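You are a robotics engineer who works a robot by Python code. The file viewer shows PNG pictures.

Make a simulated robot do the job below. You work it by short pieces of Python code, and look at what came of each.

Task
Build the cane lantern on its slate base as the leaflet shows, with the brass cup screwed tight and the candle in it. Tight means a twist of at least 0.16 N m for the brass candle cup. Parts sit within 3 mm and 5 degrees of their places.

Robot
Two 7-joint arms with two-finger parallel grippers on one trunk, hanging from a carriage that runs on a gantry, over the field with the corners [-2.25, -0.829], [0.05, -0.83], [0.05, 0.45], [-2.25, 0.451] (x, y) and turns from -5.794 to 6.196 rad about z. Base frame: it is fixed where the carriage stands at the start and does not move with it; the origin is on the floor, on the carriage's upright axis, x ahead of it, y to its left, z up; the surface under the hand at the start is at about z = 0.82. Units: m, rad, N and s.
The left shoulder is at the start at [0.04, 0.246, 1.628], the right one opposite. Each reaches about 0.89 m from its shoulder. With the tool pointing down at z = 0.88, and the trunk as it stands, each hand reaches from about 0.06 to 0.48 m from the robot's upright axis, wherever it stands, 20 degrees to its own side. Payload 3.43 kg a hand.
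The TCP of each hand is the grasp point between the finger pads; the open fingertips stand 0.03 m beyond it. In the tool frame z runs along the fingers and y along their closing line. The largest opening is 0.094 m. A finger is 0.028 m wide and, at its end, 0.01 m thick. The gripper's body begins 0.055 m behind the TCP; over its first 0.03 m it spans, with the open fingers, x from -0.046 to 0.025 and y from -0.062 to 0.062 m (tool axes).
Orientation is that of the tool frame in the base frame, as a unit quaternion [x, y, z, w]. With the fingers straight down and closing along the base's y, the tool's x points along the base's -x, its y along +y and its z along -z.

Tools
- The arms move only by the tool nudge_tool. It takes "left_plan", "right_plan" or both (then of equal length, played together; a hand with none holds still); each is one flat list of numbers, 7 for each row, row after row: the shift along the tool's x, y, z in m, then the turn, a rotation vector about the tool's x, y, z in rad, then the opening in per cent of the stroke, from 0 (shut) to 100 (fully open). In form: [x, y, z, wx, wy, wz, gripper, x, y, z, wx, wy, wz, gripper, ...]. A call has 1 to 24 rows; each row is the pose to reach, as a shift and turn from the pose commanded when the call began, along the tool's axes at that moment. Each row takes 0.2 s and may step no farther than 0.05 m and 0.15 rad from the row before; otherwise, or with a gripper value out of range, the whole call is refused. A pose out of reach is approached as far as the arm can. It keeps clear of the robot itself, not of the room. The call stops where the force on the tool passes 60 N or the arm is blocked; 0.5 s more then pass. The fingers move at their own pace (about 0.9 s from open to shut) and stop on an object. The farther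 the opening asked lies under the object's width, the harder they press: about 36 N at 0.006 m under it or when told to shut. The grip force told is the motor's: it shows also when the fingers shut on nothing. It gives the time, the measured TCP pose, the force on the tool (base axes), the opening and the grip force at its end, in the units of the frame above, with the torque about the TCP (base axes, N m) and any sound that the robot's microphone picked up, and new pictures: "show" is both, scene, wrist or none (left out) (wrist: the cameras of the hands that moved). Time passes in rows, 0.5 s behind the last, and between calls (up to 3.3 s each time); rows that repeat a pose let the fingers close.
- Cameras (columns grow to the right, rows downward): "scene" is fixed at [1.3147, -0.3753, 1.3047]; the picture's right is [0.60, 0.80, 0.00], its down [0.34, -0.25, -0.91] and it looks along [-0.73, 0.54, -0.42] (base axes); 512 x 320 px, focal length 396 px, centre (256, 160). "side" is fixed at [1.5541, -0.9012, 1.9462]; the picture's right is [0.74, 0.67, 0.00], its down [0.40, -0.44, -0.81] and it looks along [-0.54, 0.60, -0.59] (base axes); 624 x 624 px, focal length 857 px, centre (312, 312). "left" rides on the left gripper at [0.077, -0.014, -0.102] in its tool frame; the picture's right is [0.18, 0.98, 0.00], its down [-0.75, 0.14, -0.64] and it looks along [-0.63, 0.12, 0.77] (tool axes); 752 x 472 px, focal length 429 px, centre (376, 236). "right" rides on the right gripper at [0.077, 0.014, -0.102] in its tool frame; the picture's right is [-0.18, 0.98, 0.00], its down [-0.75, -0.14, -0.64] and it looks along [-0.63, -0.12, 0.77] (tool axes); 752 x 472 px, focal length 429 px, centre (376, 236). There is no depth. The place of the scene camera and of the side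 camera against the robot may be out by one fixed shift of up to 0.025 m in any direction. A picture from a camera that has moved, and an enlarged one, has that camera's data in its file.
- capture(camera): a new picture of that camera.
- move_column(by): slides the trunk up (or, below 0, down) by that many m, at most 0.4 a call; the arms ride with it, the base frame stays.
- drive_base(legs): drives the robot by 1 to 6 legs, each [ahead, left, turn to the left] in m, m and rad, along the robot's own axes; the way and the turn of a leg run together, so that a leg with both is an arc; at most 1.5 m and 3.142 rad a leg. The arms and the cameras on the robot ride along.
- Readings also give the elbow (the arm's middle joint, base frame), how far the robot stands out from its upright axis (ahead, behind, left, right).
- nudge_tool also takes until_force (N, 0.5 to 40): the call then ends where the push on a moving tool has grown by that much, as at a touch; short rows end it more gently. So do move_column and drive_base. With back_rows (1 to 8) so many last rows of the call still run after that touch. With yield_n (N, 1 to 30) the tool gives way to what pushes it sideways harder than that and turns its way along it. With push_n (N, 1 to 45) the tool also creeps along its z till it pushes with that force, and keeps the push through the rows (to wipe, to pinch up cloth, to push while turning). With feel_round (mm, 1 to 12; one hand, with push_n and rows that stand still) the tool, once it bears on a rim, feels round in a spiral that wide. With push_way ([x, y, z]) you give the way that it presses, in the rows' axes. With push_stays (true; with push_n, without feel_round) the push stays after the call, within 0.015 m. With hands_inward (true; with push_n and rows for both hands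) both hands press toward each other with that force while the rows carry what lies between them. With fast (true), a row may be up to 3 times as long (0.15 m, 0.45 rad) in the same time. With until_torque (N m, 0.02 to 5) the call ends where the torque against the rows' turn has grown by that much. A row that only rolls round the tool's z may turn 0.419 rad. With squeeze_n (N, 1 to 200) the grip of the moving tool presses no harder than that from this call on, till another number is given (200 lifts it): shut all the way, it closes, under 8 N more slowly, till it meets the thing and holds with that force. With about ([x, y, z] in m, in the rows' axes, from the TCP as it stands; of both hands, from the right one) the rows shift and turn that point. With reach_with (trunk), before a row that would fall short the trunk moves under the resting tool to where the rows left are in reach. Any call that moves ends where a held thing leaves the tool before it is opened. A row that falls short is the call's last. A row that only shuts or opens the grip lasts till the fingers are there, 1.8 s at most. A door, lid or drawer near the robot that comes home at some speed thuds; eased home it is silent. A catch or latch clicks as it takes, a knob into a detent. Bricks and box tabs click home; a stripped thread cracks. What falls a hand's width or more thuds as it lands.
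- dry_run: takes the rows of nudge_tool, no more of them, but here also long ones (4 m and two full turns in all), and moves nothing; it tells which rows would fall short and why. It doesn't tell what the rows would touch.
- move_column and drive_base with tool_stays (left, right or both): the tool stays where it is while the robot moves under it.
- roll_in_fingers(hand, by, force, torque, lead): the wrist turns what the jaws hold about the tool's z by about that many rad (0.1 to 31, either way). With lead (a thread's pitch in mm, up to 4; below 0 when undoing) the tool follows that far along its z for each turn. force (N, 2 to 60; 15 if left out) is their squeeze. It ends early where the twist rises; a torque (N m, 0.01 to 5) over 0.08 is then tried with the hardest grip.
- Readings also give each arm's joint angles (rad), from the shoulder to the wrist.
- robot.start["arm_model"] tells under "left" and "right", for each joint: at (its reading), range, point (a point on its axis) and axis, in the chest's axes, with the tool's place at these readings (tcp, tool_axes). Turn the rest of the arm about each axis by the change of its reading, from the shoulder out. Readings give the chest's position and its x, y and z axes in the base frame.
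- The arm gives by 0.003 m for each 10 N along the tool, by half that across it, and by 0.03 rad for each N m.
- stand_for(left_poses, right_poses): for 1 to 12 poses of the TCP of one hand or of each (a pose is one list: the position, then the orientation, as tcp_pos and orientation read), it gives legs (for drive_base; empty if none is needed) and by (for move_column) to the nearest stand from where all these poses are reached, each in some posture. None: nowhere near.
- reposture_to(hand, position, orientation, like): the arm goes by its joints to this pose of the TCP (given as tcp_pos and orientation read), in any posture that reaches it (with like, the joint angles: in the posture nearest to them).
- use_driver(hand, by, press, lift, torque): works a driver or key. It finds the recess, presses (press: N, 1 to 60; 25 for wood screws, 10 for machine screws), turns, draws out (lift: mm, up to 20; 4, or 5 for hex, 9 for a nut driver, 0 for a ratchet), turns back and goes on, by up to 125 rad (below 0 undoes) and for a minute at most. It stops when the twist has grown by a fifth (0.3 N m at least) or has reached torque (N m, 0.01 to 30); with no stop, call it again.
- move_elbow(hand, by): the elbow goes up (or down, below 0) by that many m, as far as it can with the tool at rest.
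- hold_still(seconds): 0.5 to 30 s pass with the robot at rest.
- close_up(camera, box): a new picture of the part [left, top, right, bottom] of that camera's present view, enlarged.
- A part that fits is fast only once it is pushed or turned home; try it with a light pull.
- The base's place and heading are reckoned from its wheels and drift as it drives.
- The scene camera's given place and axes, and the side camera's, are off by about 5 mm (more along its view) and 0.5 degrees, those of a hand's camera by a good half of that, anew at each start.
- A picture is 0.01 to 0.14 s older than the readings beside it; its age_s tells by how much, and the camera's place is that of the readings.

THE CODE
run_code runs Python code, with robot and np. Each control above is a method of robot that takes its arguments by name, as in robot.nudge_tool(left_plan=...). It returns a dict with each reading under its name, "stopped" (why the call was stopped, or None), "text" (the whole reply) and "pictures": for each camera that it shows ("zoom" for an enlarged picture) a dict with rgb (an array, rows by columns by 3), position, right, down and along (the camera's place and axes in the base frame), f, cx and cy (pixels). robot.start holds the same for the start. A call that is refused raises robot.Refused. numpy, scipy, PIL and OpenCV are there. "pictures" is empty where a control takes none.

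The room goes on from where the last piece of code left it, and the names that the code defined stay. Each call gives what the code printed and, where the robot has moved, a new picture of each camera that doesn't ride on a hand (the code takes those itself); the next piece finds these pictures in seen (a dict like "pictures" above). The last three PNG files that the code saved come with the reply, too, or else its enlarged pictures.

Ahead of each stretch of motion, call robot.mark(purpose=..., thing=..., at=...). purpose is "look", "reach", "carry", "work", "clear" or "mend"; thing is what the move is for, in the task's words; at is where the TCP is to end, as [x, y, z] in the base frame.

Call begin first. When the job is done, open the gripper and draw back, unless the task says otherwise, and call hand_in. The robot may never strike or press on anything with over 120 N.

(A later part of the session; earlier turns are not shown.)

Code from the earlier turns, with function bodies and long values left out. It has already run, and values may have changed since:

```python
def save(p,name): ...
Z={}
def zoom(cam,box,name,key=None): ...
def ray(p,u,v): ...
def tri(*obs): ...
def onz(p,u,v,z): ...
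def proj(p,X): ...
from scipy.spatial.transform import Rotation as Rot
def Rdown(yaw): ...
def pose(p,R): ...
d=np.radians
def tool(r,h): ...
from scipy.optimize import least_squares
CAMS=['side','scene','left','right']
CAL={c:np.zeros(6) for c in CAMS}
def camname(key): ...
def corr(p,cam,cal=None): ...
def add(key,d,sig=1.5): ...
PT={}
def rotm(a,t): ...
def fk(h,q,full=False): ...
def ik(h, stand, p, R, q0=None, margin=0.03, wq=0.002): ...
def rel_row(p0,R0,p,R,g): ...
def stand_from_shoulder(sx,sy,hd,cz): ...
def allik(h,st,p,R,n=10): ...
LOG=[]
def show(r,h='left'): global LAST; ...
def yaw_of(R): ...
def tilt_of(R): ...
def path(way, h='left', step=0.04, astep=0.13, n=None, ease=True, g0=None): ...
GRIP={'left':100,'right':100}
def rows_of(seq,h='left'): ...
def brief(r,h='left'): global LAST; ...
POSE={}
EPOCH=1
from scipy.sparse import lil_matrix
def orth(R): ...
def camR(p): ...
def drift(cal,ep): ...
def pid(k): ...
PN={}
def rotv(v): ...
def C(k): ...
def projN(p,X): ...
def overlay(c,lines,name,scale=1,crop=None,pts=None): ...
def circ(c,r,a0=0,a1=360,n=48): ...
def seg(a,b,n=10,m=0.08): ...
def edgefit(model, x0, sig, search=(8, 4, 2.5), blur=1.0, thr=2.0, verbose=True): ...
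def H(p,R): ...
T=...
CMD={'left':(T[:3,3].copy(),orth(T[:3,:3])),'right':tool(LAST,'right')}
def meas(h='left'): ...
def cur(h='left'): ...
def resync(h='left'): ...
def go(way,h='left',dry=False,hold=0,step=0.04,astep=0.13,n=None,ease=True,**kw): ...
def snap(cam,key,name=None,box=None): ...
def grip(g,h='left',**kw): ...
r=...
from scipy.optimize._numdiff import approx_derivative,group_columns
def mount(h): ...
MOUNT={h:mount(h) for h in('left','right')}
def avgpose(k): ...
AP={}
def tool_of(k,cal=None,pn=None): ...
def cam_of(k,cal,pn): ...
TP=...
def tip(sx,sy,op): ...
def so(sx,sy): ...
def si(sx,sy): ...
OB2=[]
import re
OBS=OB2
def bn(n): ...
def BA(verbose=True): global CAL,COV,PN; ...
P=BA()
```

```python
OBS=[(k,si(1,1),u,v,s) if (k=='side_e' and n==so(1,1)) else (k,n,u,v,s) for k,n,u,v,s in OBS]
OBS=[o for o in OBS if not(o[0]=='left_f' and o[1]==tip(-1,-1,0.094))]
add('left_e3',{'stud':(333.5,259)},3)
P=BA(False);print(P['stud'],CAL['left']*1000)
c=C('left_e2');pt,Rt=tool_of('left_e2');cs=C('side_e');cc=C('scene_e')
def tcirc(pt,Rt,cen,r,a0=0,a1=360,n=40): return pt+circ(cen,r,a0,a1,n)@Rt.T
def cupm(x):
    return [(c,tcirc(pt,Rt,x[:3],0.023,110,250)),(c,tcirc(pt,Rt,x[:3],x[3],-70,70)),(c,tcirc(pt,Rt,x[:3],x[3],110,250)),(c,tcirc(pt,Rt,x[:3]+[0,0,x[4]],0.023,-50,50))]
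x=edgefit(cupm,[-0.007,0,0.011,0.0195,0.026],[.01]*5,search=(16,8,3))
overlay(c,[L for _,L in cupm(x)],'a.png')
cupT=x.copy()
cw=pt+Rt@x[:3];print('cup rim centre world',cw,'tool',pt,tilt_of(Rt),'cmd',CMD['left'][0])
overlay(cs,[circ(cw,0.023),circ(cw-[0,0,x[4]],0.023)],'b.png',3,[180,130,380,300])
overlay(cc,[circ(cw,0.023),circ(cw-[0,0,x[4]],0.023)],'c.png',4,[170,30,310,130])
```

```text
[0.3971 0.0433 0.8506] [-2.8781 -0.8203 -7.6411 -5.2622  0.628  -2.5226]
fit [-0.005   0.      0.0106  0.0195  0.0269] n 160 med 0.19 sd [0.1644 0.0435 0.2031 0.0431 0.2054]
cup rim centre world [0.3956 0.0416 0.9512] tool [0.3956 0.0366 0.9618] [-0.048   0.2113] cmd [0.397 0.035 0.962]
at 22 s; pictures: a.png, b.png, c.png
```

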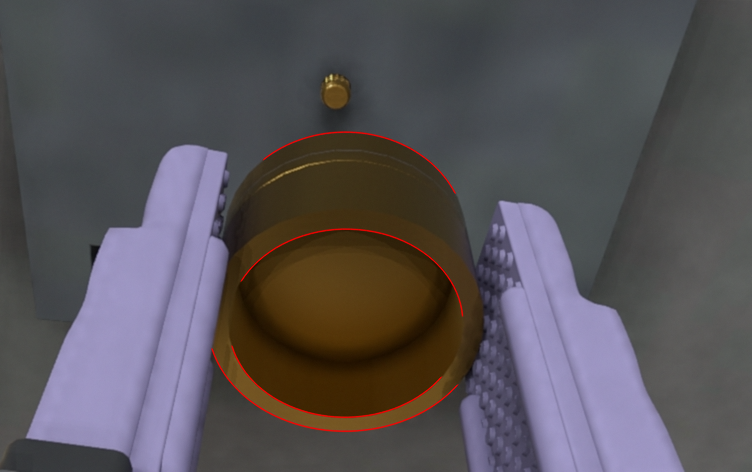

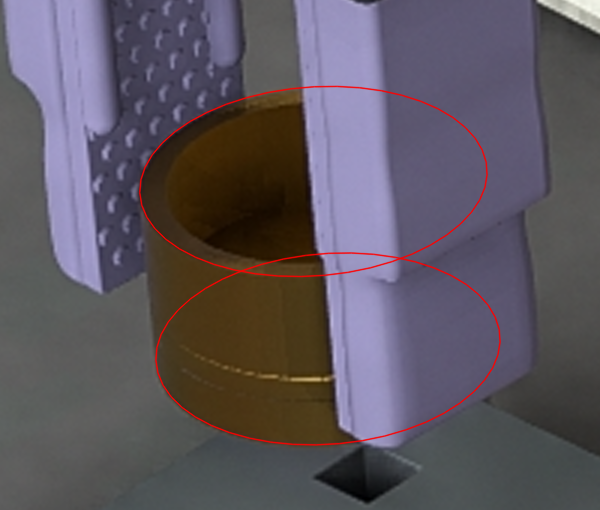

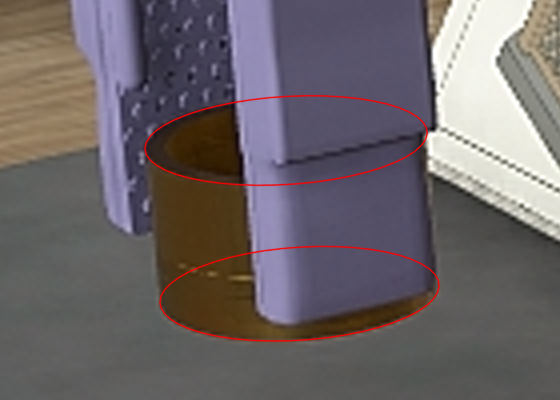

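```python
def box_around(cam,X,w):
    c=cam_of('side_base' if cam=='side' else 'scene_base',CAL,PN);p0=robot.start['pictures'][cam]
    c=dict(c);c.update(f=p0['f'],cx=p0['cx'],cy=p0['cy']);u,v=proj(c,X);h=w*p0['rgb'].shape[0]/p0['rgb'].shape[1]
    return [u-w/2,v-h/2,u+w/2,v+h/2]
p,R=cur()
go([(p+[0.0015,0.0016,-0.0697],R,0)],step=0.025)
snap('left','left_g')
X=PT['stud']+[0,0,0.02]
snap('side','side_g',None,box_around('side',X,104));snap('scene','scene_g',None,box_around('scene',X,85))
cs=C('side_g');cc=C('scene_g');pt,Rt=tool_of('left_g')
cb=pt+Rt@(cupT[:3]+[0,0,cupT[4]]);print('by readings',cb)
def cupw(x):
    b=np.array(x);t=b+[0,0,cupT[4]]
    return [(cs,circ(b,0.023,-130,-60)),(cs,circ(t,0.023,-200,-70)),(cs,circ(t,0.0195,-200,-70)),(cc,circ(b,0.023,-115,45)),(cc,circ(t,0.023,-170,-70))]
x=edgefit(cupw,[PT['stud'][0],PT['stud'][1],cb[2]],[.003,.003,.001],search=(5,3,2))
print('stud',PT['stud'],'diff',(x-PT['stud'])*1000)
u,v=proj(cs,x);overlay(cs,[L for c_,L in cupw(x) if c_ is cs],'a.png',3,[u-100,v-130,u+100,v+70])
u,v=proj(cc,x);overlay(cc,[L for c_,L in cupw(x) if c_ is cc],'b.png',3,[u-100,v-100,u+100,v+50])
```

```text
t=23.0 stop=None p=[0.3988 0.0372 0.8946] yaw=90.32 tilt=[-0.    0.16] F=[0.6, -0.2, -2.2] M=[0.01, 0.02, 0.0] open=0.0457 gf=18.2
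   q=[-0.105, -0.195, 0.433, 1.222, 0.264, -1.03, 2.344] elbow=[0.2453, 0.2856, 1.291] chest=[0.0496, 0.2958, 1.6285]
    ["left joints allow a turn about the tool's z of: [6.283, 0.0]"]
by readings [0.3985 0.0421 0.8566]
fit [0.3984 0.0423 0.8558] n 180 med 0.27 sd [0.3511 0.2062 0.1924]
stud [0.3971 0.0433 0.8506] diff [ 1.2585 -0.9985  5.2043]
at 23 s; pictures: scene, side, a.png, b.png
```

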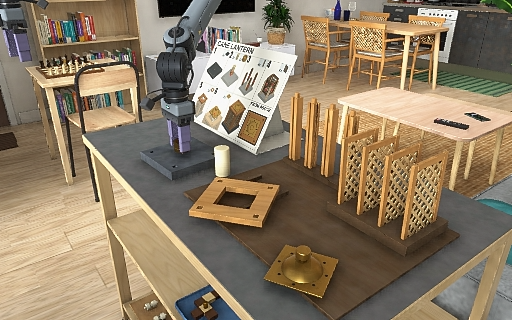

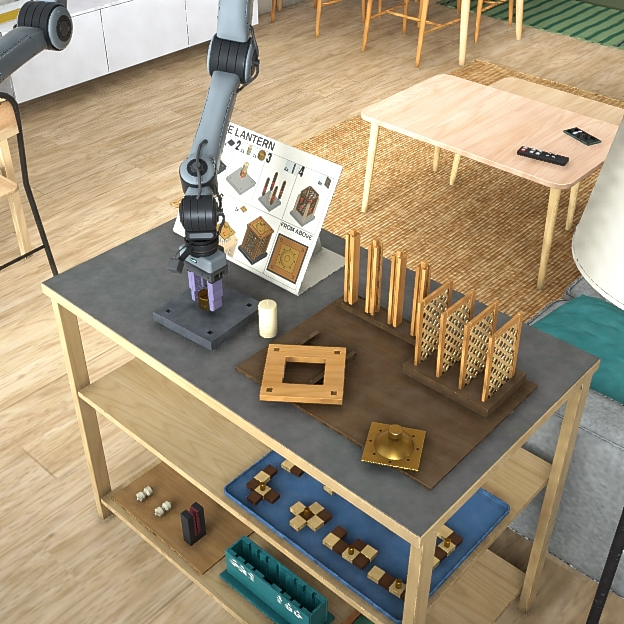

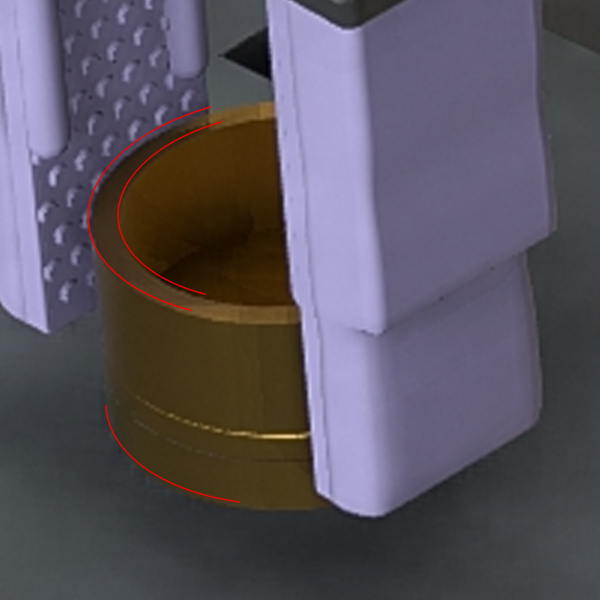

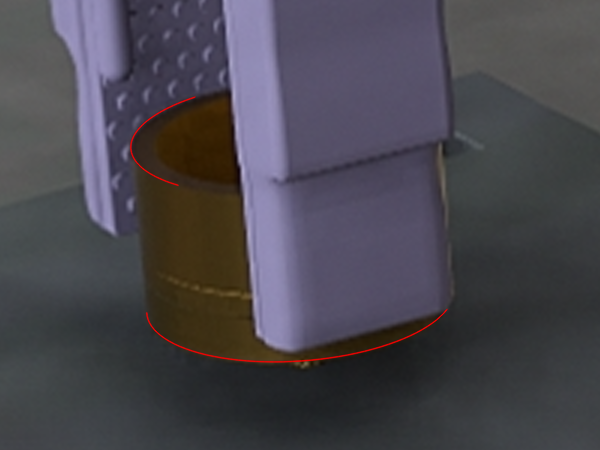

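```python
p,R=cur()
r=go([(p+[-0.0011,0.0009,-0.002],R,0),(p+[-0.0011,0.0009,-0.012],R,0)],step=0.001,ease=False,until_force=2.5)
def cupcheck(tag,z0):
    global cs,cc
    snap('left','left_'+tag)
    X=PT['stud']+[0,0,0.02]
    snap('side','side_'+tag,None,box_around('side',X,104));snap('scene','scene_'+tag,None,box_around('scene',X,85))
    cs=C('side_'+tag);cc=C('scene_'+tag);pt,Rt=tool_of('left_'+tag)
    cb=pt+Rt@(cupT[:3]+[0,0,cupT[4]]);print('by readings',cb)
    x=edgefit(cupw,[PT['stud'][0],PT['stud'][1],z0 or cb[2]],[.002,.002,.001],search=(5,3,2))
    print('stud',PT['stud'],'diff',(x-PT['stud'])*1000)
    u,v=proj(cs,x);overlay(cs,[L for c_,L in cupw(x) if c_ is cs],'a.png',3,[u-100,v-130,u+100,v+70])
    u,v=proj(cc,x);overlay(cc,[L for c_,L in cupw(x) if c_ is cc],'b.png',3,[u-100,v-100,u+100,v+50])
cupcheck('h',None)
```

```text
t=25.1 stop=stopped in row 8 (left hand): the force on the tool changed by as much as was asked; the commanded pose now lies on the row's line, as far along as the tool got p=[0.3973 0.0377 0.8879] yaw=90.32 tilt=[-0.08  0.24] F=[0.1, 0.8, 0.1] M=[-0.03, 0.0, 0.04] open=0.0457 gf=17.5
   q=[-0.098, -0.197, 0.438, 1.196, 0.26, -1.011, 2.344] elbow=[0.2477, 0.2841, 1.2918] chest=[0.0496, 0.2959, 1.6284]
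    ["left joints allow a turn about the tool's z of: [6.283, 0.0]", "stopped in row 8 (left hand): the force on the tool changed by as much as was asked; the commanded pose now lies on the row's line, as far along as the tool got"]
by readings [0.3968 0.0435 0.8501]
fit [0.3975 0.0426 0.8503] n 232 med 0.22 sd [0.209  0.1426 0.1513]
stud [0.3971 0.0433 0.8506] diff [ 0.3772 -0.7741 -0.3357]
at 25 s; pictures: scene, side, a.png, b.png
```

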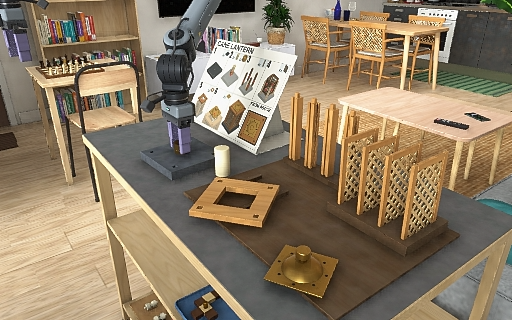

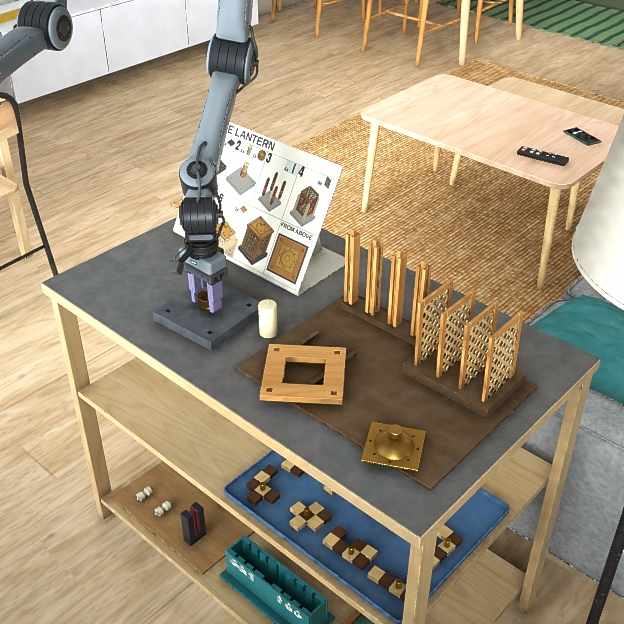

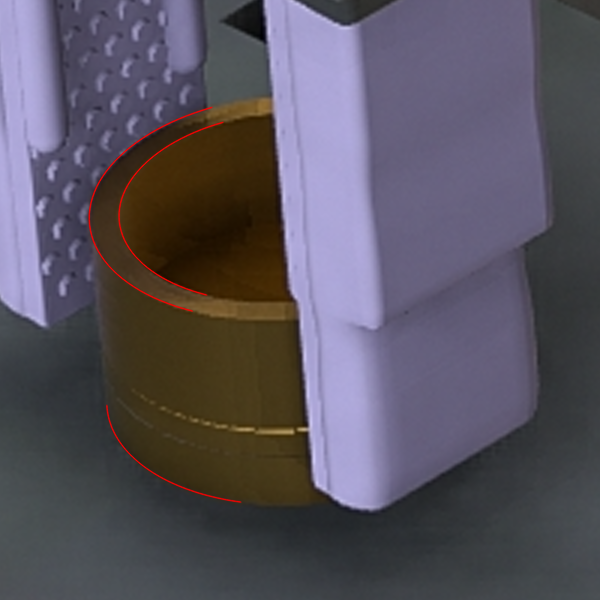

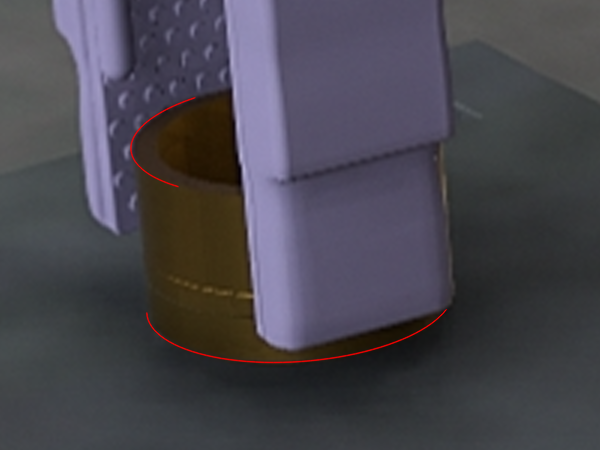

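```python
CMD['left']=(np.array([0.3974,0.0375,0.8865]),Rdown(d(90)))
robot.mark(purpose='work',thing='brass candle cup',at=[0.397,0.045,0.885])
rows=[]
for i in range(24):
    rows+=[-0.0004*min(1,(i+1)/3),0,0,0,0,0.14*(i+1)-0.07,0]
r=robot.nudge_tool(left_plan=rows,about=[-0.005,0,0.0],push_n=5,until_torque=0.15);brief(r)
snap('left','left_i','c.png')
X=PT['stud']+[0,0,0.02]
snap('side','side_i','a.png',box_around('side',X,104));snap('scene','scene_i','b.png',box_around('scene',X,85))
print(tool_of('left_i')[0],tool_of('left_h')[0])
```

```text
t=30.2 stop=None p=[0.3986 0.0472 0.8868] yaw=-98.35 tilt=[-0.1  -0.24] F=[-0.2, -1.4, 2.1] M=[0.02, -0.03, 0.01] open=0.0457 gf=18.2
   q=[-0.059, 0.503, -0.487, 1.173, -0.588, -0.771, 0.735] elbow=[0.4497, 0.2931, 1.3211] chest=[0.0496, 0.2956, 1.6284]
    ["left joints allow a turn about the tool's z of: [5.061, -3.142]"]
[0.3974 0.0487 0.8868] [0.3968 0.0384 0.8876]
at 30 s; pictures: scene, side, c.png, a.png, b.png
```

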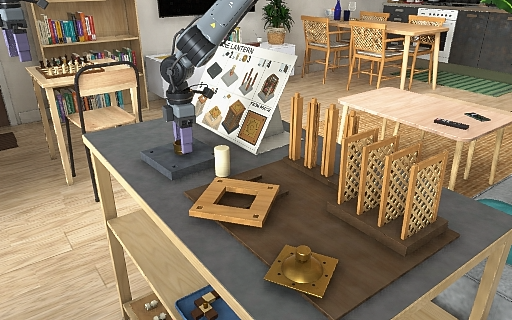

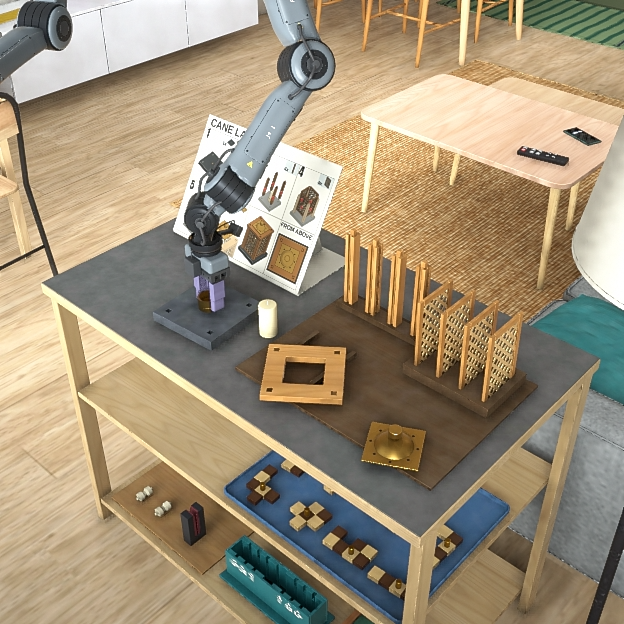

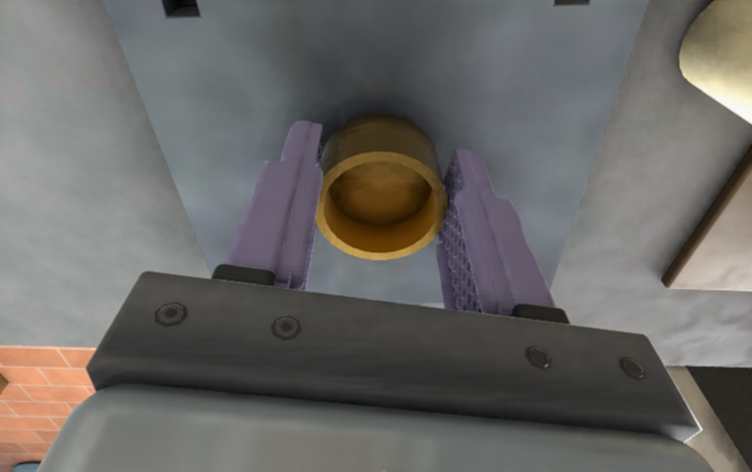

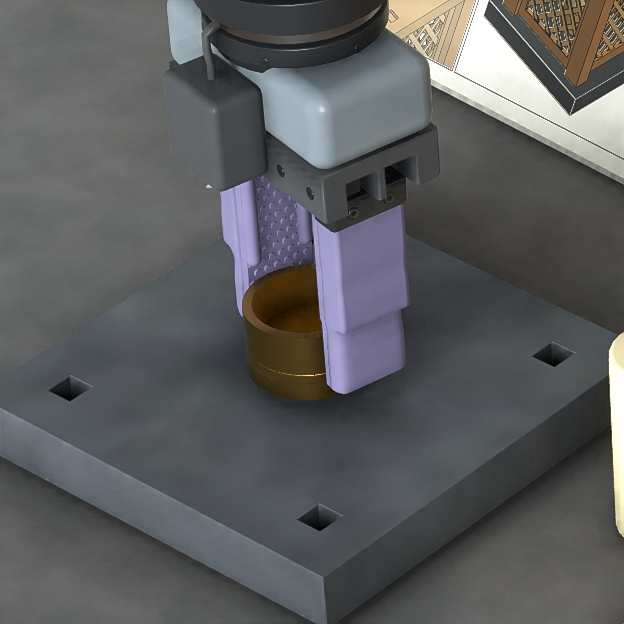

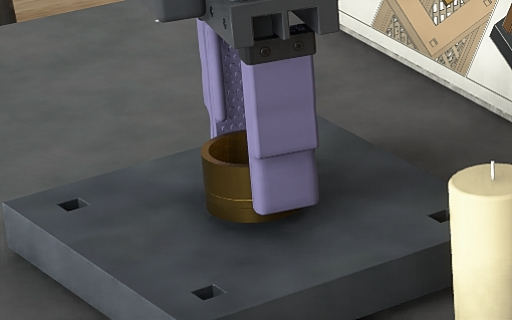

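```python
def cupfit(tag,x0,sig=[.002,.002,.002]):
    global cs,cc
    cs=C('side_'+tag);cc=C('scene_'+tag)
    return edgefit(cupw,x0,sig,search=(5,3,2))
xh=cupfit('h',[0.3975,0.0428,0.8503]);xi=cupfit('i',[0.3975,0.0428,0.8498])
xh=cupfit('h',[0.3975,0.0428,0.8503],[1e-5,1e-5,.002]);xi=cupfit('i',[0.3975,0.0428,0.8498],[1e-5,1e-5,.002])
rows=[]
for i in range(22):
    rows+=[0,0,0,0,0,0.145*(i+1)-0.07,0]
r=robot.nudge_tool(left_plan=rows,about=[-0.005,0,0.0],push_n=5,until_torque=0.15);brief(r)
snap('left','left_j','c.png')
snap('side','side_j','a.png',box_around('side',X,104));snap('scene','scene_j','b.png',box_around('scene',X,85))
xj=cupfit('j',[0.3975,0.0428,0.849],[1e-5,1e-5,.002]);xj=cupfit('j',[0.3975,0.0428,0.849])
```

```text
fit [0.3975 0.0425 0.8503] n 232 med 0.23 sd [0.2102 0.1433 0.1522]
fit [0.3972 0.0428 0.8494] n 237 med 0.25 sd [0.2062 0.1435 0.1518]
fit [0.3975 0.0428 0.8502] n 235 med 0.27 sd [0.0136 0.0351 0.0478]
fit [0.3975 0.0428 0.8495] n 237 med 0.26 sd [0.0138 0.0216 0.0451]
t=35.0 stop=None p=[0.3958 0.0371 0.886 ] yaw=82.62 tilt=[0.17 0.15] F=[-1.8, -0.4, 3.6] M=[0.0, -0.02, 0.05] open=0.0457 gf=18.1
   q=[0.531, 0.691, -1.616, 1.152, -0.55, -0.386, -1.555] elbow=[0.5061, 0.1701, 1.3852] chest=[0.0495, 0.2957, 1.6285]
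    ["left joints allow a turn about the tool's z of: [2.094, -6.283]"]
fit [0.3975 0.0428 0.8489] n 233 med 0.25 sd [0.012  0.0176 0.0441]
fit [0.3975 0.0426 0.849 ] n 230 med 0.08 sd [0.2047 0.1431 0.15  ]
at 35 s; pictures: scene, side, c.png, a.png, b.png
```

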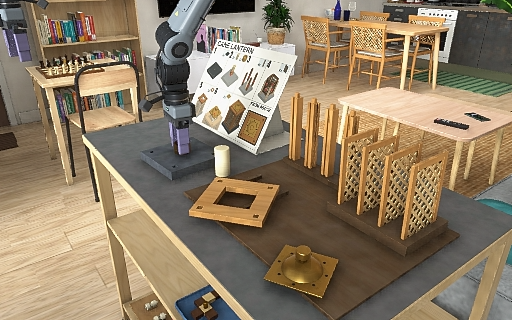

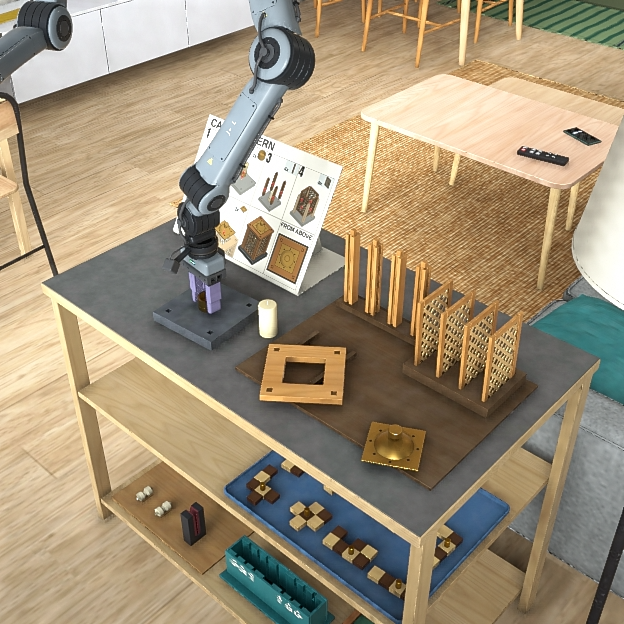

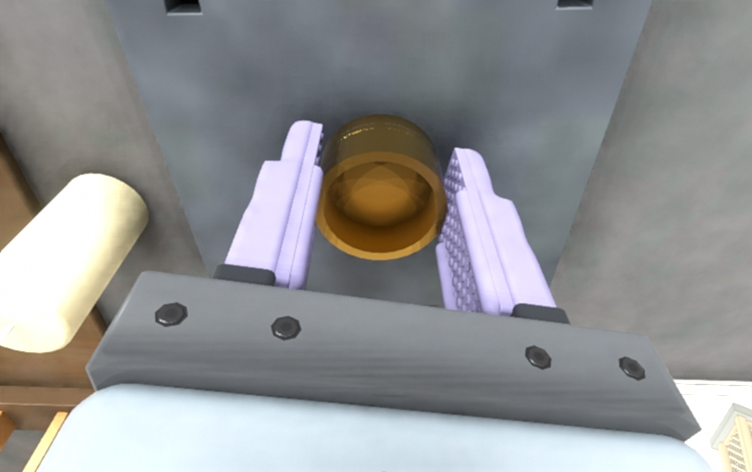

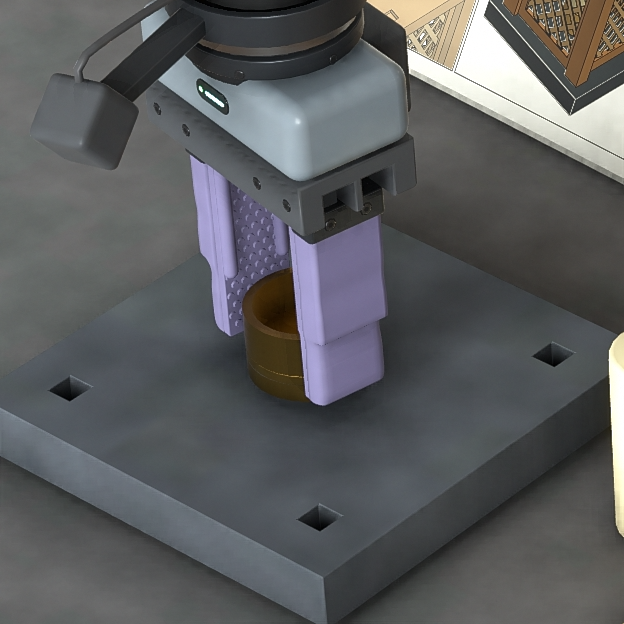

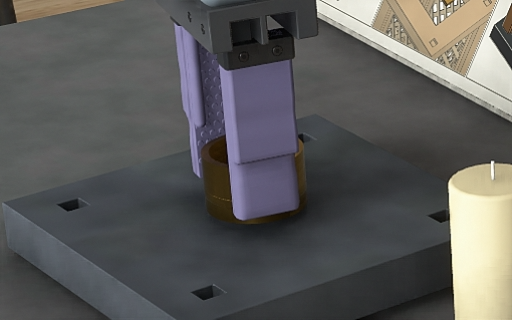

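```python
robot.mark(purpose='work',thing='brass candle cup',at=[0.3972,0.0428,0.882])
r=robot.nudge_tool(left_plan=[0,0,0,0,0,0,58, 0,0,0,0,0,0,58, -0.0025,0,0,0,0,0,58, -0.005,0,0,0,0,0,58]);GRIP['left']=58;brief(r)
snap('left','left_k','a.png',[260,50,530,280])
c=C('left_k');pt,Rt=tool_of('left_k')
x=edgefit(cupm,[0,0,0.011,0.0195,0.027],[.01]*5,search=(12,6,3))
if abs(x[0])<0.0008 and abs(x[1])<0.0008:
    r=robot.roll_in_fingers(hand='left',by=26,force=15,torque=0.24,lead=1.25);brief(r)
    snap('left','left_l','a.png')
    snap('side','side_l','b.png',box_around('side',X,104));snap('scene','scene_l','c.png',box_around('scene',X,85))
```

```text
t=37.1 stop=None p=[0.3985 0.0432 0.8854] yaw=82.78 tilt=[0.17 0.15] F=[-0.5, -0.2, 0.3] M=[0.01, 0.0, -0.01] open=0.0545 gf=0.1
   q=[0.525, 0.696, -1.618, 1.159, -0.543, -0.387, -1.557] elbow=[0.5067, 0.1723, 1.3861] chest=[0.0496, 0.2958, 1.6284]
    ["left joints allow a turn about the tool's z of: [2.094, -6.283]"]
fit [-0.0009  0.0002  0.01    0.0195  0.0269] n 160 med 0.23 sd [0.1541 0.0423 0.1985 0.0418 0.21  ]
at 37 s; pictures: scene, side, a.png
```

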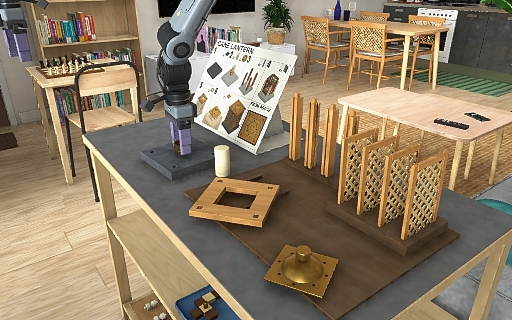

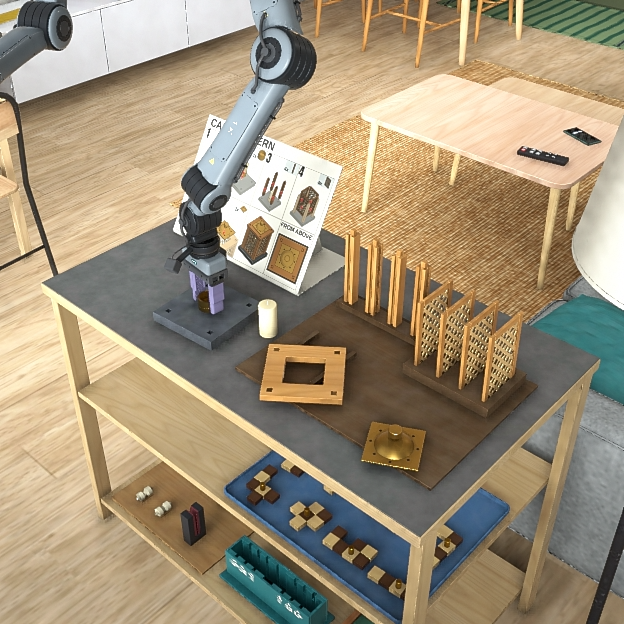

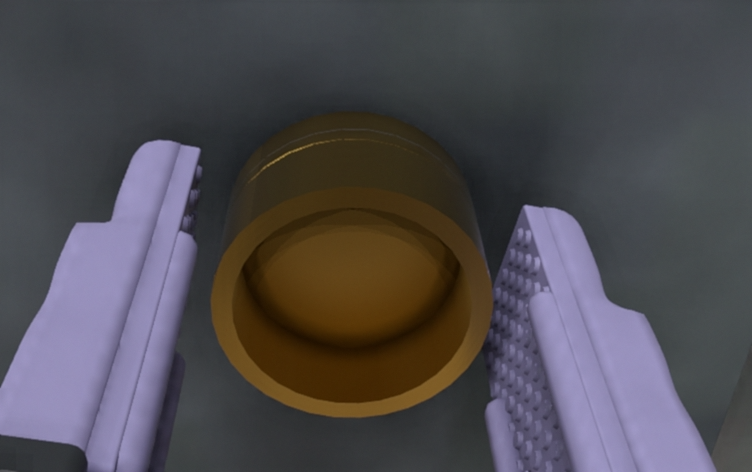

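```python
r=robot.roll_in_fingers(hand='left',by=26,force=15,torque=0.24,lead=1.25);brief(r)
snap('left','left_l','a.png')
snap('side','side_l','b.png',box_around('side',X,104));snap('scene','scene_l','c.png',box_around('scene',X,85))
```

```text
t=107.7 stop=the twist at the wrist rose to the torque asked for p=[0.3982 0.0433 0.8835] yaw=144.47 tilt=[0.25 0.04] F=[0.0, -0.1, 0.1] M=[0.01, -0.04, 0.03] open=0.0695 gf=0.0
   q=[0.293, 0.675, -1.192, 1.136, -0.597, -0.515, -0.759] elbow=[0.4968, 0.2147, 1.3606] chest=[0.0496, 0.2958, 1.6284]
    ['left_mean force: [0.04, 0.12, -0.06]', 'fingers rolled: 15.254', 'strokes: 8', 'stopped: the twist at the wrist rose to the torque asked for']
at 108 s; pictures: scene, side, a.png, b.png, c.png
```

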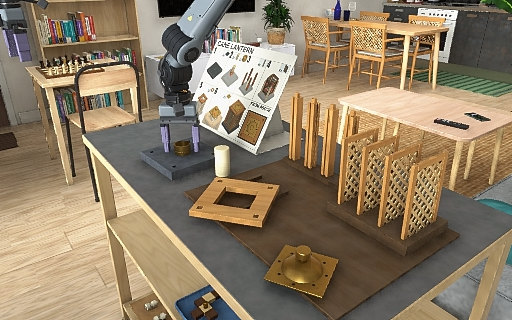

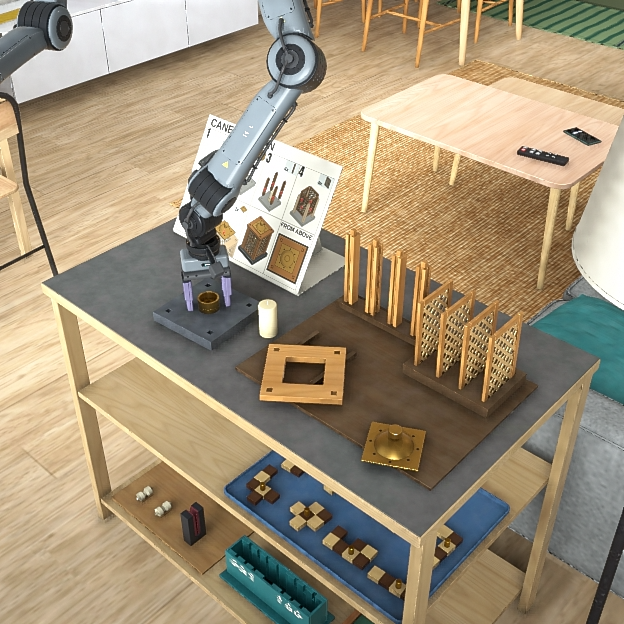

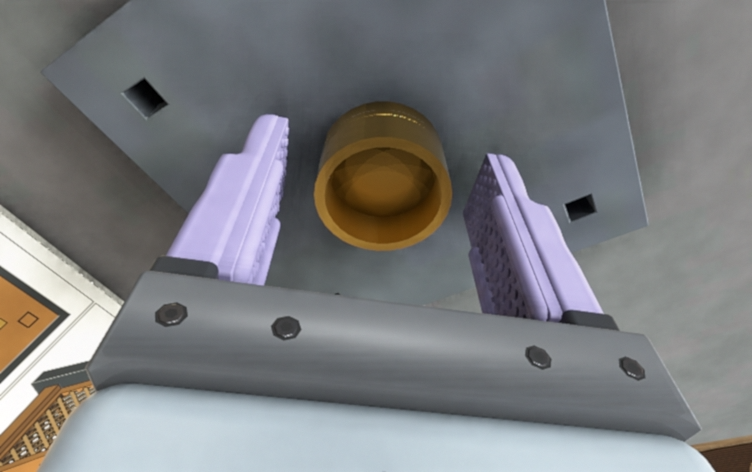

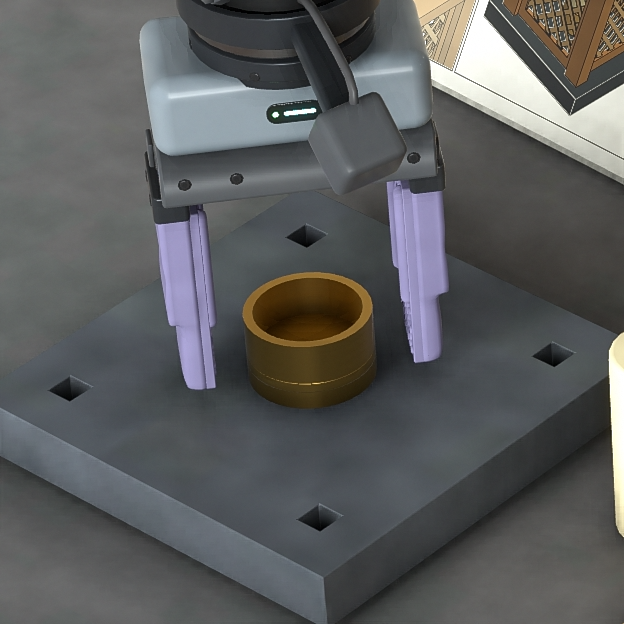

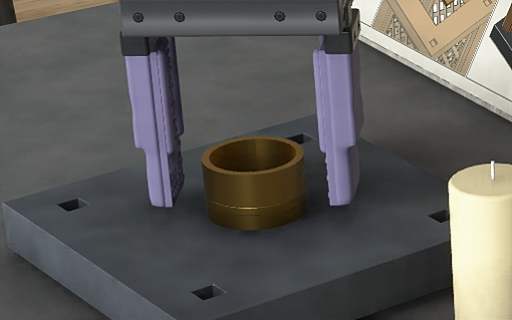

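```python
def sq(c,a,yaw,b=None,n=8,m=0.15):
    b=a if b is None else b;R=rotm([0,0,1],yaw);P4=[np.array(c)+R@np.array([sx*a/2,sy*b/2,0]) for sx,sy in((-1,-1),(1,-1),(1,1),(-1,1))]
    return [seg(P4[i],P4[(i+1)%4],n,m) for i in range(4)]
def obs_sq(key,name,X,a,yaw,search=(8,4,2.5),sig=0.6,addit=True,edges=(0,1,2,3)):
    c=C(key)
    x=edgefit(lambda x:[(c,L) for i,L in enumerate(sq([x[0],x[1],X[2]],x[2],x[3])) if i in edges],[X[0],X[1],a,yaw],[.005,.005,.001,.03],search=search,verbose=False)
    uv=proj(c,[x[0],x[1],X[2]]);print(key,name,x,uv)
    if addit:
        global OBS
        OBS=[o for o in OBS if not(o[0]==key and o[1]==name)];OBS.append((key,name,uv[0],uv[1],sig))
    return x
def obs_circ(key,name,X,rs,search=(8,4,2.5),sig=0.6,arc=(0,360)):
    c=C(key)
    x=edgefit(lambda x:[(c,circ([x[0],x[1],X[2]],r_*x[2],*arc)) for r_ in rs],[X[0],X[1],1],[.005,.005,.02],search=search,verbose=False)
    uv=proj(c,[x[0],x[1],X[2]]);print(key,name,x,uv)
    global OBS
    OBS=[o for o in OBS if not(o[0]==key and o[1]==name)];OBS.append((key,name,uv[0],uv[1],sig));return x
snap('left','left_l2',None,[90,40,220,140]);snap('left','left_l3',None,[530,165,660,250])
BC=np.array([0.3972,0.0428,0.8455]);BY=d(4.7);PITCH=0.122
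def hole(sx,sy,z=None): 
    p=BC+rotm([0,0,1],BY)@np.array([sx*PITCH/2,sy*PITCH/2,0])
    if z is not None: p[2]=z
    return p
HN={'bh--':(-1,-1),'bh+-':(1,-1),'bh-+':(-1,1),'bh++':(1,1)}
OBS=[o for o in OBS if o[1] not in HN]
for n,s_ in HN.items():
    obs_sq('side_l',n,hole(*s_),0.011,BY,search=(6,3,2))
    if n!='bh++': obs_sq('scene_base',n,hole(*s_),0.011,BY,search=(5,3,2))
obs_sq('left_l2','bh++',hole(1,1),0.011,BY,search=(25,10,4),sig=1.5)
obs_sq('left_l3','bh--',hole(-1,-1),0.011,BY,search=(25,10,4),sig=1.5)
for k in('left_l','side_l','scene_l'): obs_circ(k,'cuprim',[0.3972,0.0428,0.8725],[0.023,0.0195],search=(5,3,2))
# the cup's rim lies on the stud's axis in the two screwing views as well
add('side_l',{so(1,-1):(413.5,158),si(1,1):(236.5,178.5),so(1,1):(184.5,184.5)},1.2)
add('scene_l',{so(1,-1):(321,15.5),si(1,-1):(280,16),si(1,1):(179,17),so(1,1):(138,17.5)},1.2)
add('side_j',{so(1,-1):(287,204),si(1,-1):(257,183),si(1,1):(186,130),so(1,1):(157.5,108.5)},1.2)
add('side_i',{so(-1,1):(310,193.5),si(-1,1):(280.5,171.5)},1.2)
P=BA()
for n in list(HN)+['cuprim','stud','candle']: print(n,P[n],COV[2][n]*1000)
overlay(C('left_l2'),sq(P['bh++'],0.011,BY),'a.png');overlay(C('left_l3'),sq(P['bh--'],0.011,BY),'b.png')
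```

```text
side_l bh-- [ 0.3415 -0.0233  0.0107  0.0806] [ 69.8185 389.1201]
scene_base bh-- [ 0.3419 -0.0231  0.0105  0.0839] [102.8855 134.5651]
side_l bh+- [ 0.463  -0.014   0.0107  0.084 ] [319.2318 518.1874]
scene_base bh+- [ 0.4635 -0.0139  0.0106  0.0818] [207.4622 202.3713]
side_l bh-+ [0.3321 0.0982 0.0107 0.08  ] [306.1898 236.22  ]
scene_base bh-+ [0.3325 0.0983 0.0107 0.0827] [278.1375  83.7848]
side_l bh++ [0.4537 0.1075 0.0107 0.0791] [553.0478 354.9725]
left_l2 bh++ [0.4531 0.1088 0.0107 0.0776] [332.9802 277.2685]
left_l3 bh-- [ 0.3407 -0.0226  0.0112  0.0777] [297.618  238.8534]
left_l cuprim [0.3966 0.0434 1.0035] [382.9923 199.6817]
side_l cuprim [0.3972 0.0427 0.9974] [307.6116 309.3216]
scene_l cuprim [0.3968 0.0431 0.9946] [252.8464 155.2397]
side [ 1.2  0.8 -0.5  0.3  0.2 -1.2] +- [3.  3.  5.3 1.5 1.6 1.2]
scene [-1.2  0.4  0.8 -0.7 -5.  -0.5] +- [3.  3.  5.3 1.8 2.  1.2]
left [-2.9 -0.8 -7.4 -4.7  0.6 -2.2] +- [0.2 0.4 0.6 1.6 1.5 1.5]
right [ 1.9  1.9 -0.5 -0.3  2.   1.8] +- [0.6 0.7 1.1 2.7 2.3 2.7]
shift [  7.6  -8.1 -16.3] +- [4.5 4.2 4.1]
drift0 [ 1.   0.6 -1.6] +- [0.9 1.3 2.2]
pose noise rms [0.2899 0.4143 0.439  0.3555 0.2992 0.18  ] [('T:si', array([ 0.0243,  0.0216, -0.064 ])), ('T:so', array([ 0.0243,  0.0393, -0.064 ])), ('T:tip', array([0.0136, 0.0009, 0.0301]))]
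rms 0.3530183414103795 [('left_b', 'p4', [-0.3, 3.4])]
bh-- [ 0.3409 -0.0228  0.8455] [0.6839 0.535  0.8225]
bh+- [ 0.4621 -0.0133  0.845 ] [1.0099 0.7677 1.0323]
bh-+ [0.3313 0.099  0.8453] [1.4099 1.0713 1.2418]
bh++ [0.453  0.1082 0.8453] [0.5928 0.6697 0.8969]
cuprim [0.3969 0.0429 0.8728] [0.6622 0.5539 0.8271]
stud [0.397  0.0434 0.851 ] [0.6284 0.6247 0.9618]
candle [0.5293 0.0892 0.8938] [2.5266 2.0385 2.0265]
at 108 s; pictures: a.png, b.png
```

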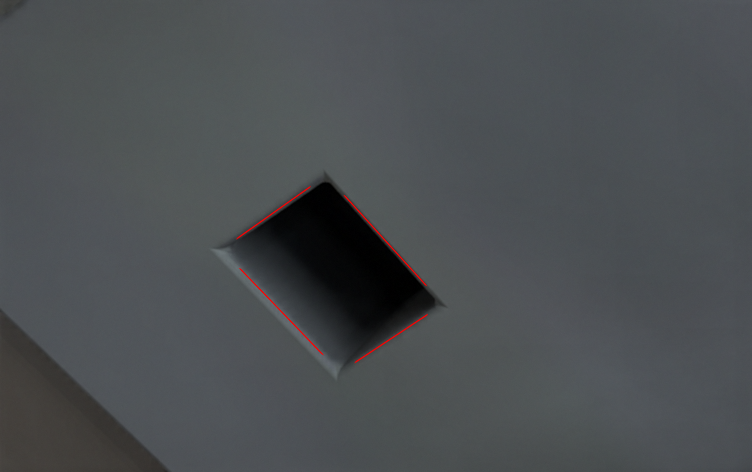

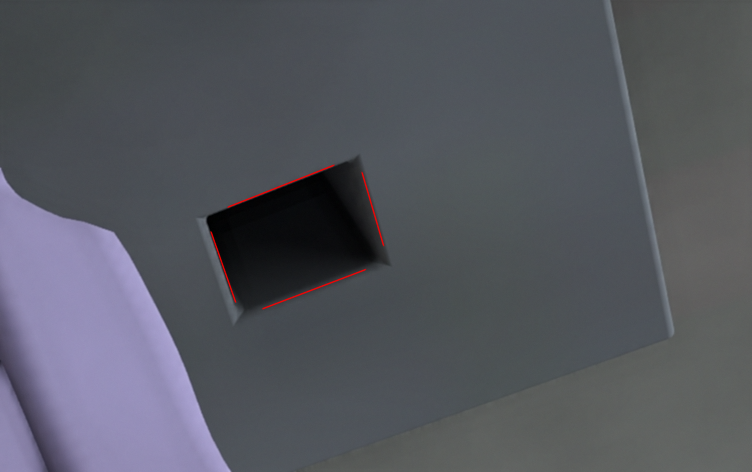

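```python
BC=np.array([0.3968,0.0428,0.8453]);BY=d(4.45)
pt,Rt=tool_of('left_l');print(pt,yaw_of(Rt),tilt_of(Rt))
CMD['left']=(np.array([0.3972,0.0428,pt[2]-0.0005]),Rdown(d(yaw_of(Rt))));GRIP['left']=74
robot.mark(purpose='reach',thing='candle',at=[0.529,0.089,0.895])
way=[([0.402,0.044,0.925],Rdown(d(152)),72),([0.46,0.065,0.965],Rdown(d(190)),66),([0.5293,0.089,0.96],Rdown(d(230)),62)]
go(way)
snap('left','left_m','a.png')
snap('left','left_m2','b.png',[280,40,490,190])
c=C('left_m2');cs=C('side_base');cc=C('scene_base')
def vline(c,cen,r,z0,z1,side):
    dv=np.array(cen[:2])-c['position'][:2];L=np.linalg.norm(dv);dv/=L;a=np.arcsin(r/L);nv=np.array([-dv[1],dv[0]])*side*np.cos(a)-dv*np.sin(a)
    q=np.array(cen[:2])+r*nv;return seg([*q,z0],[*q,z1],14)
def candm(x): return [(k_,vline(k_,x,x[2],0.83,0.888,s_)) for k_ in(c,cs,cc) for s_ in(-1,1)]
x=edgefit(candm,[0.5293,0.0892,0.0185],[.005]*3,search=(12,6,3))
overlay(c,[L for c_,L in candm(x) if c_ is c]+[circ([x[0],x[1],0.8938],x[2])],'b.png')
```

```text
[0.3967 0.043  0.8833] 144.41783119639857 [0.263 0.028]
t=111.3 stop=None p=[0.53   0.0885 0.9613] yaw=-129.95 tilt=[ 0.15 -0.06] F=[0.4, -0.3, -0.7] M=[-0.03, 0.01, 0.02] open=0.0582 gf=0.1
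   q=[-0.058, 0.958, -0.653, 1.379, -0.764, -0.48, 0.55] elbow=[0.5667, 0.3063, 1.4147] chest=[0.0496, 0.2958, 1.6284]
    ["left joints allow a turn about the tool's z of: [4.014, -5.061]"]
fit [0.5288 0.0898 0.0189] n 84 med 0.23 sd [0.0422 0.0668 0.0312]
at 111 s; pictures: scene, side, a.png, b.png
```

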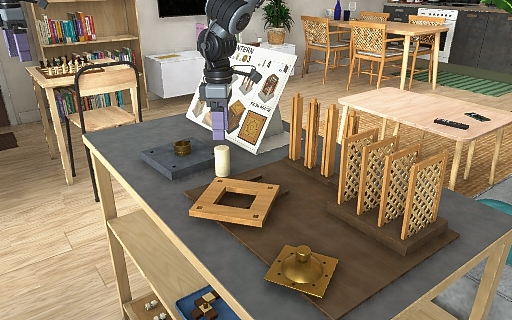

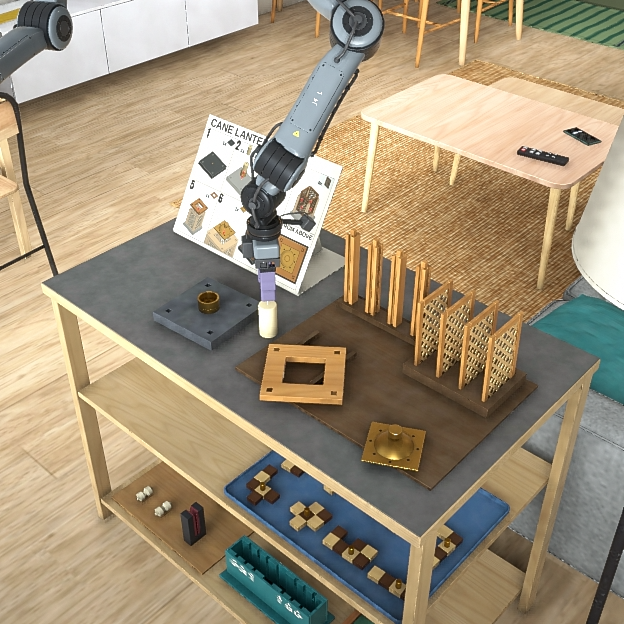

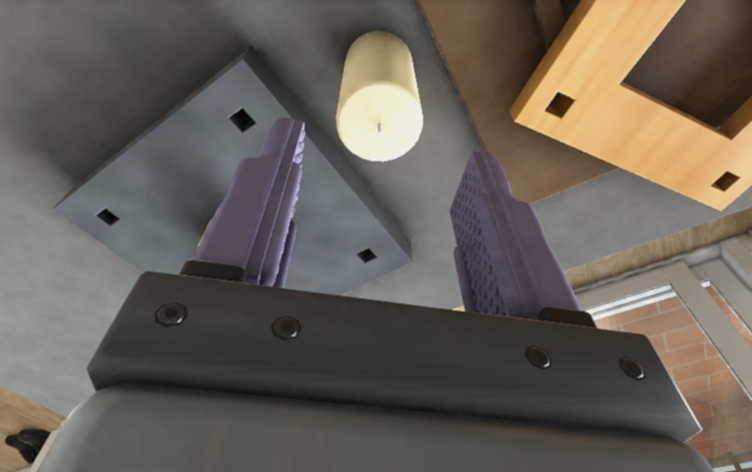

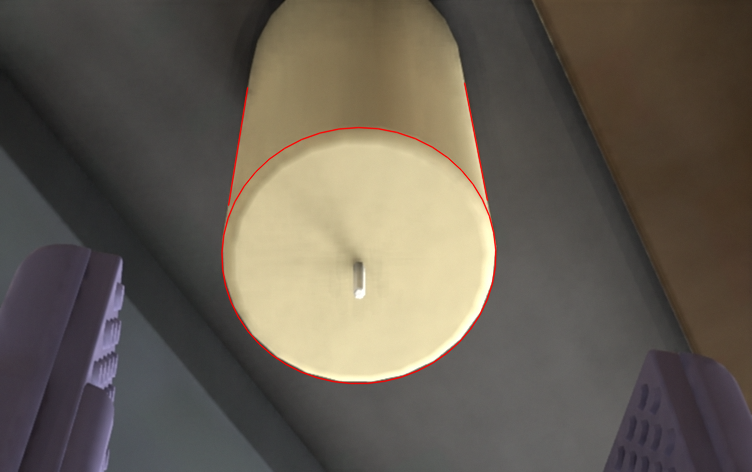

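```python
snap('left','left_m3',None,[40,60,400,286]);snap('left','left_m4',None,[500,60,752,218])
for n in('bh++','bh-+','bh+-'): obs_sq('left_m3',n,PT[n],0.0107,BY,search=(8,4,2),sig=1)
FY=np.arctan2(*(PT['h2']-PT['h1'])[1::-1]);print(np.degrees(FY))
for n in('h1','h4'): obs_sq('left_m4',n,PT[n],0.011,FY,search=(8,4,2),sig=1.2)
P=BA(False);print([P[n] for n in HN],P['cuprim'])
pt,Rt=tool_of('left_m');print('tool',pt,'cmd',cur()[0])
c=C('left_m2');cs=C('side_base');cc=C('scene_base')
x=edgefit(candm,[0.5288,0.0898,0.0189],[.005]*3,search=(6,3))
p,R=cur();tg=np.array([x[0],x[1],0.896])+0.6*(p-pt)*[1,1,0]
r=go([(tg,R,58)],step=0.025)
grip(0,squeeze_n=15)
snap('left','left_n','a.png')
robot.mark(purpose='carry',thing='candle',at=[0.397,0.043,0.929])
go([(tg+[-0.003,0,0.035],Rdown(d(-125)),0),([0.47,0.068,0.972],Rdown(d(-100)),0),([0.397,0.043,0.957],Rdown(d(-60)),0)],step=0.03)
snap('left','left_o','a.png')
X=np.array([0.397,0.043,0.89])
snap('side','side_o','b.png',box_around('side',X,104));snap('scene','scene_o','c.png',box_around('scene',X,85))
```

```text
left_m3 bh++ [0.4526 0.1081 0.0108 0.0831] [423.0653 126.6593]
left_m3 bh-+ [0.3311 0.0987 0.0107 0.0766] [142.1615 328.3412]
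left_m3 bh+- [ 0.4617 -0.014   0.0107  0.0772] [682.7045 408.8593]
37.84916771442922
left_m4 h1 [0.6072 0.0342 0.0117 0.66  ] [178.5058 136.3177]
left_m4 h4 [ 0.6822 -0.062   0.0116  0.662 ] [673.1252 363.5669]
[array([ 0.341 , -0.0229,  0.8456]), array([ 0.4623, -0.0135,  0.8453]), array([0.3314, 0.0988, 0.8454]), array([0.453 , 0.1082, 0.8453])] [0.3969 0.0428 0.8728]
tool [0.5296 0.0892 0.9609] cmd [0.5293 0.089  0.96  ]
fit [0.529  0.0896 0.019 ] n 84 med 0.22 sd [0.0426 0.0678 0.0315]
t=112.9 stop=None p=[0.5284 0.0877 0.8962] yaw=-129.95 tilt=[ 0.3  -0.11] F=[0.4, 0.0, 0.2] M=[0.02, -0.02, -0.01] open=0.0549 gf=0.0
   q=[0.028, 0.794, -0.728, 1.084, -0.642, -0.422, 0.37] elbow=[0.5281, 0.2823, 1.3799] chest=[0.0496, 0.2958, 1.6284]
    ["left joints allow a turn about the tool's z of: [4.363, -6.283]"]
t=114.7 stop=None p=[0.5287 0.0878 0.8962] yaw=-129.95 tilt=[ 0.3  -0.11] F=[-0.1, -0.4, -0.6] M=[0.0, -0.02, 0.02] open=0.0373 gf=14.2
   q=[0.028, 0.794, -0.728, 1.084, -0.642, -0.422, 0.37] elbow=[0.5281, 0.2823, 1.3799] chest=[0.0496, 0.2958, 1.6284]
    ['left_mean force: [0.06, 0.01, 0.1]', "left joints allow a turn about the tool's z of: [4.363, -6.283]"]
t=117.4 stop=None p=[0.3967 0.0431 0.956 ] yaw=-59.90 tilt=[ 0.36 -0.07] F=[0.9, -0.1, -1.2] M=[0.03, 0.01, 0.01] open=0.0373 gf=14.2
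   q=[-0.134, 0.576, -0.374, 1.456, -0.824, -0.913, 1.613] elbow=[0.474, 0.3203, 1.3373] chest=[0.0502, 0.2962, 1.6287]
    ["left joints allow a turn about the tool's z of: [5.76, -3.316]"]
at 117 s; pictures: scene, side, a.png, b.png, c.png
```

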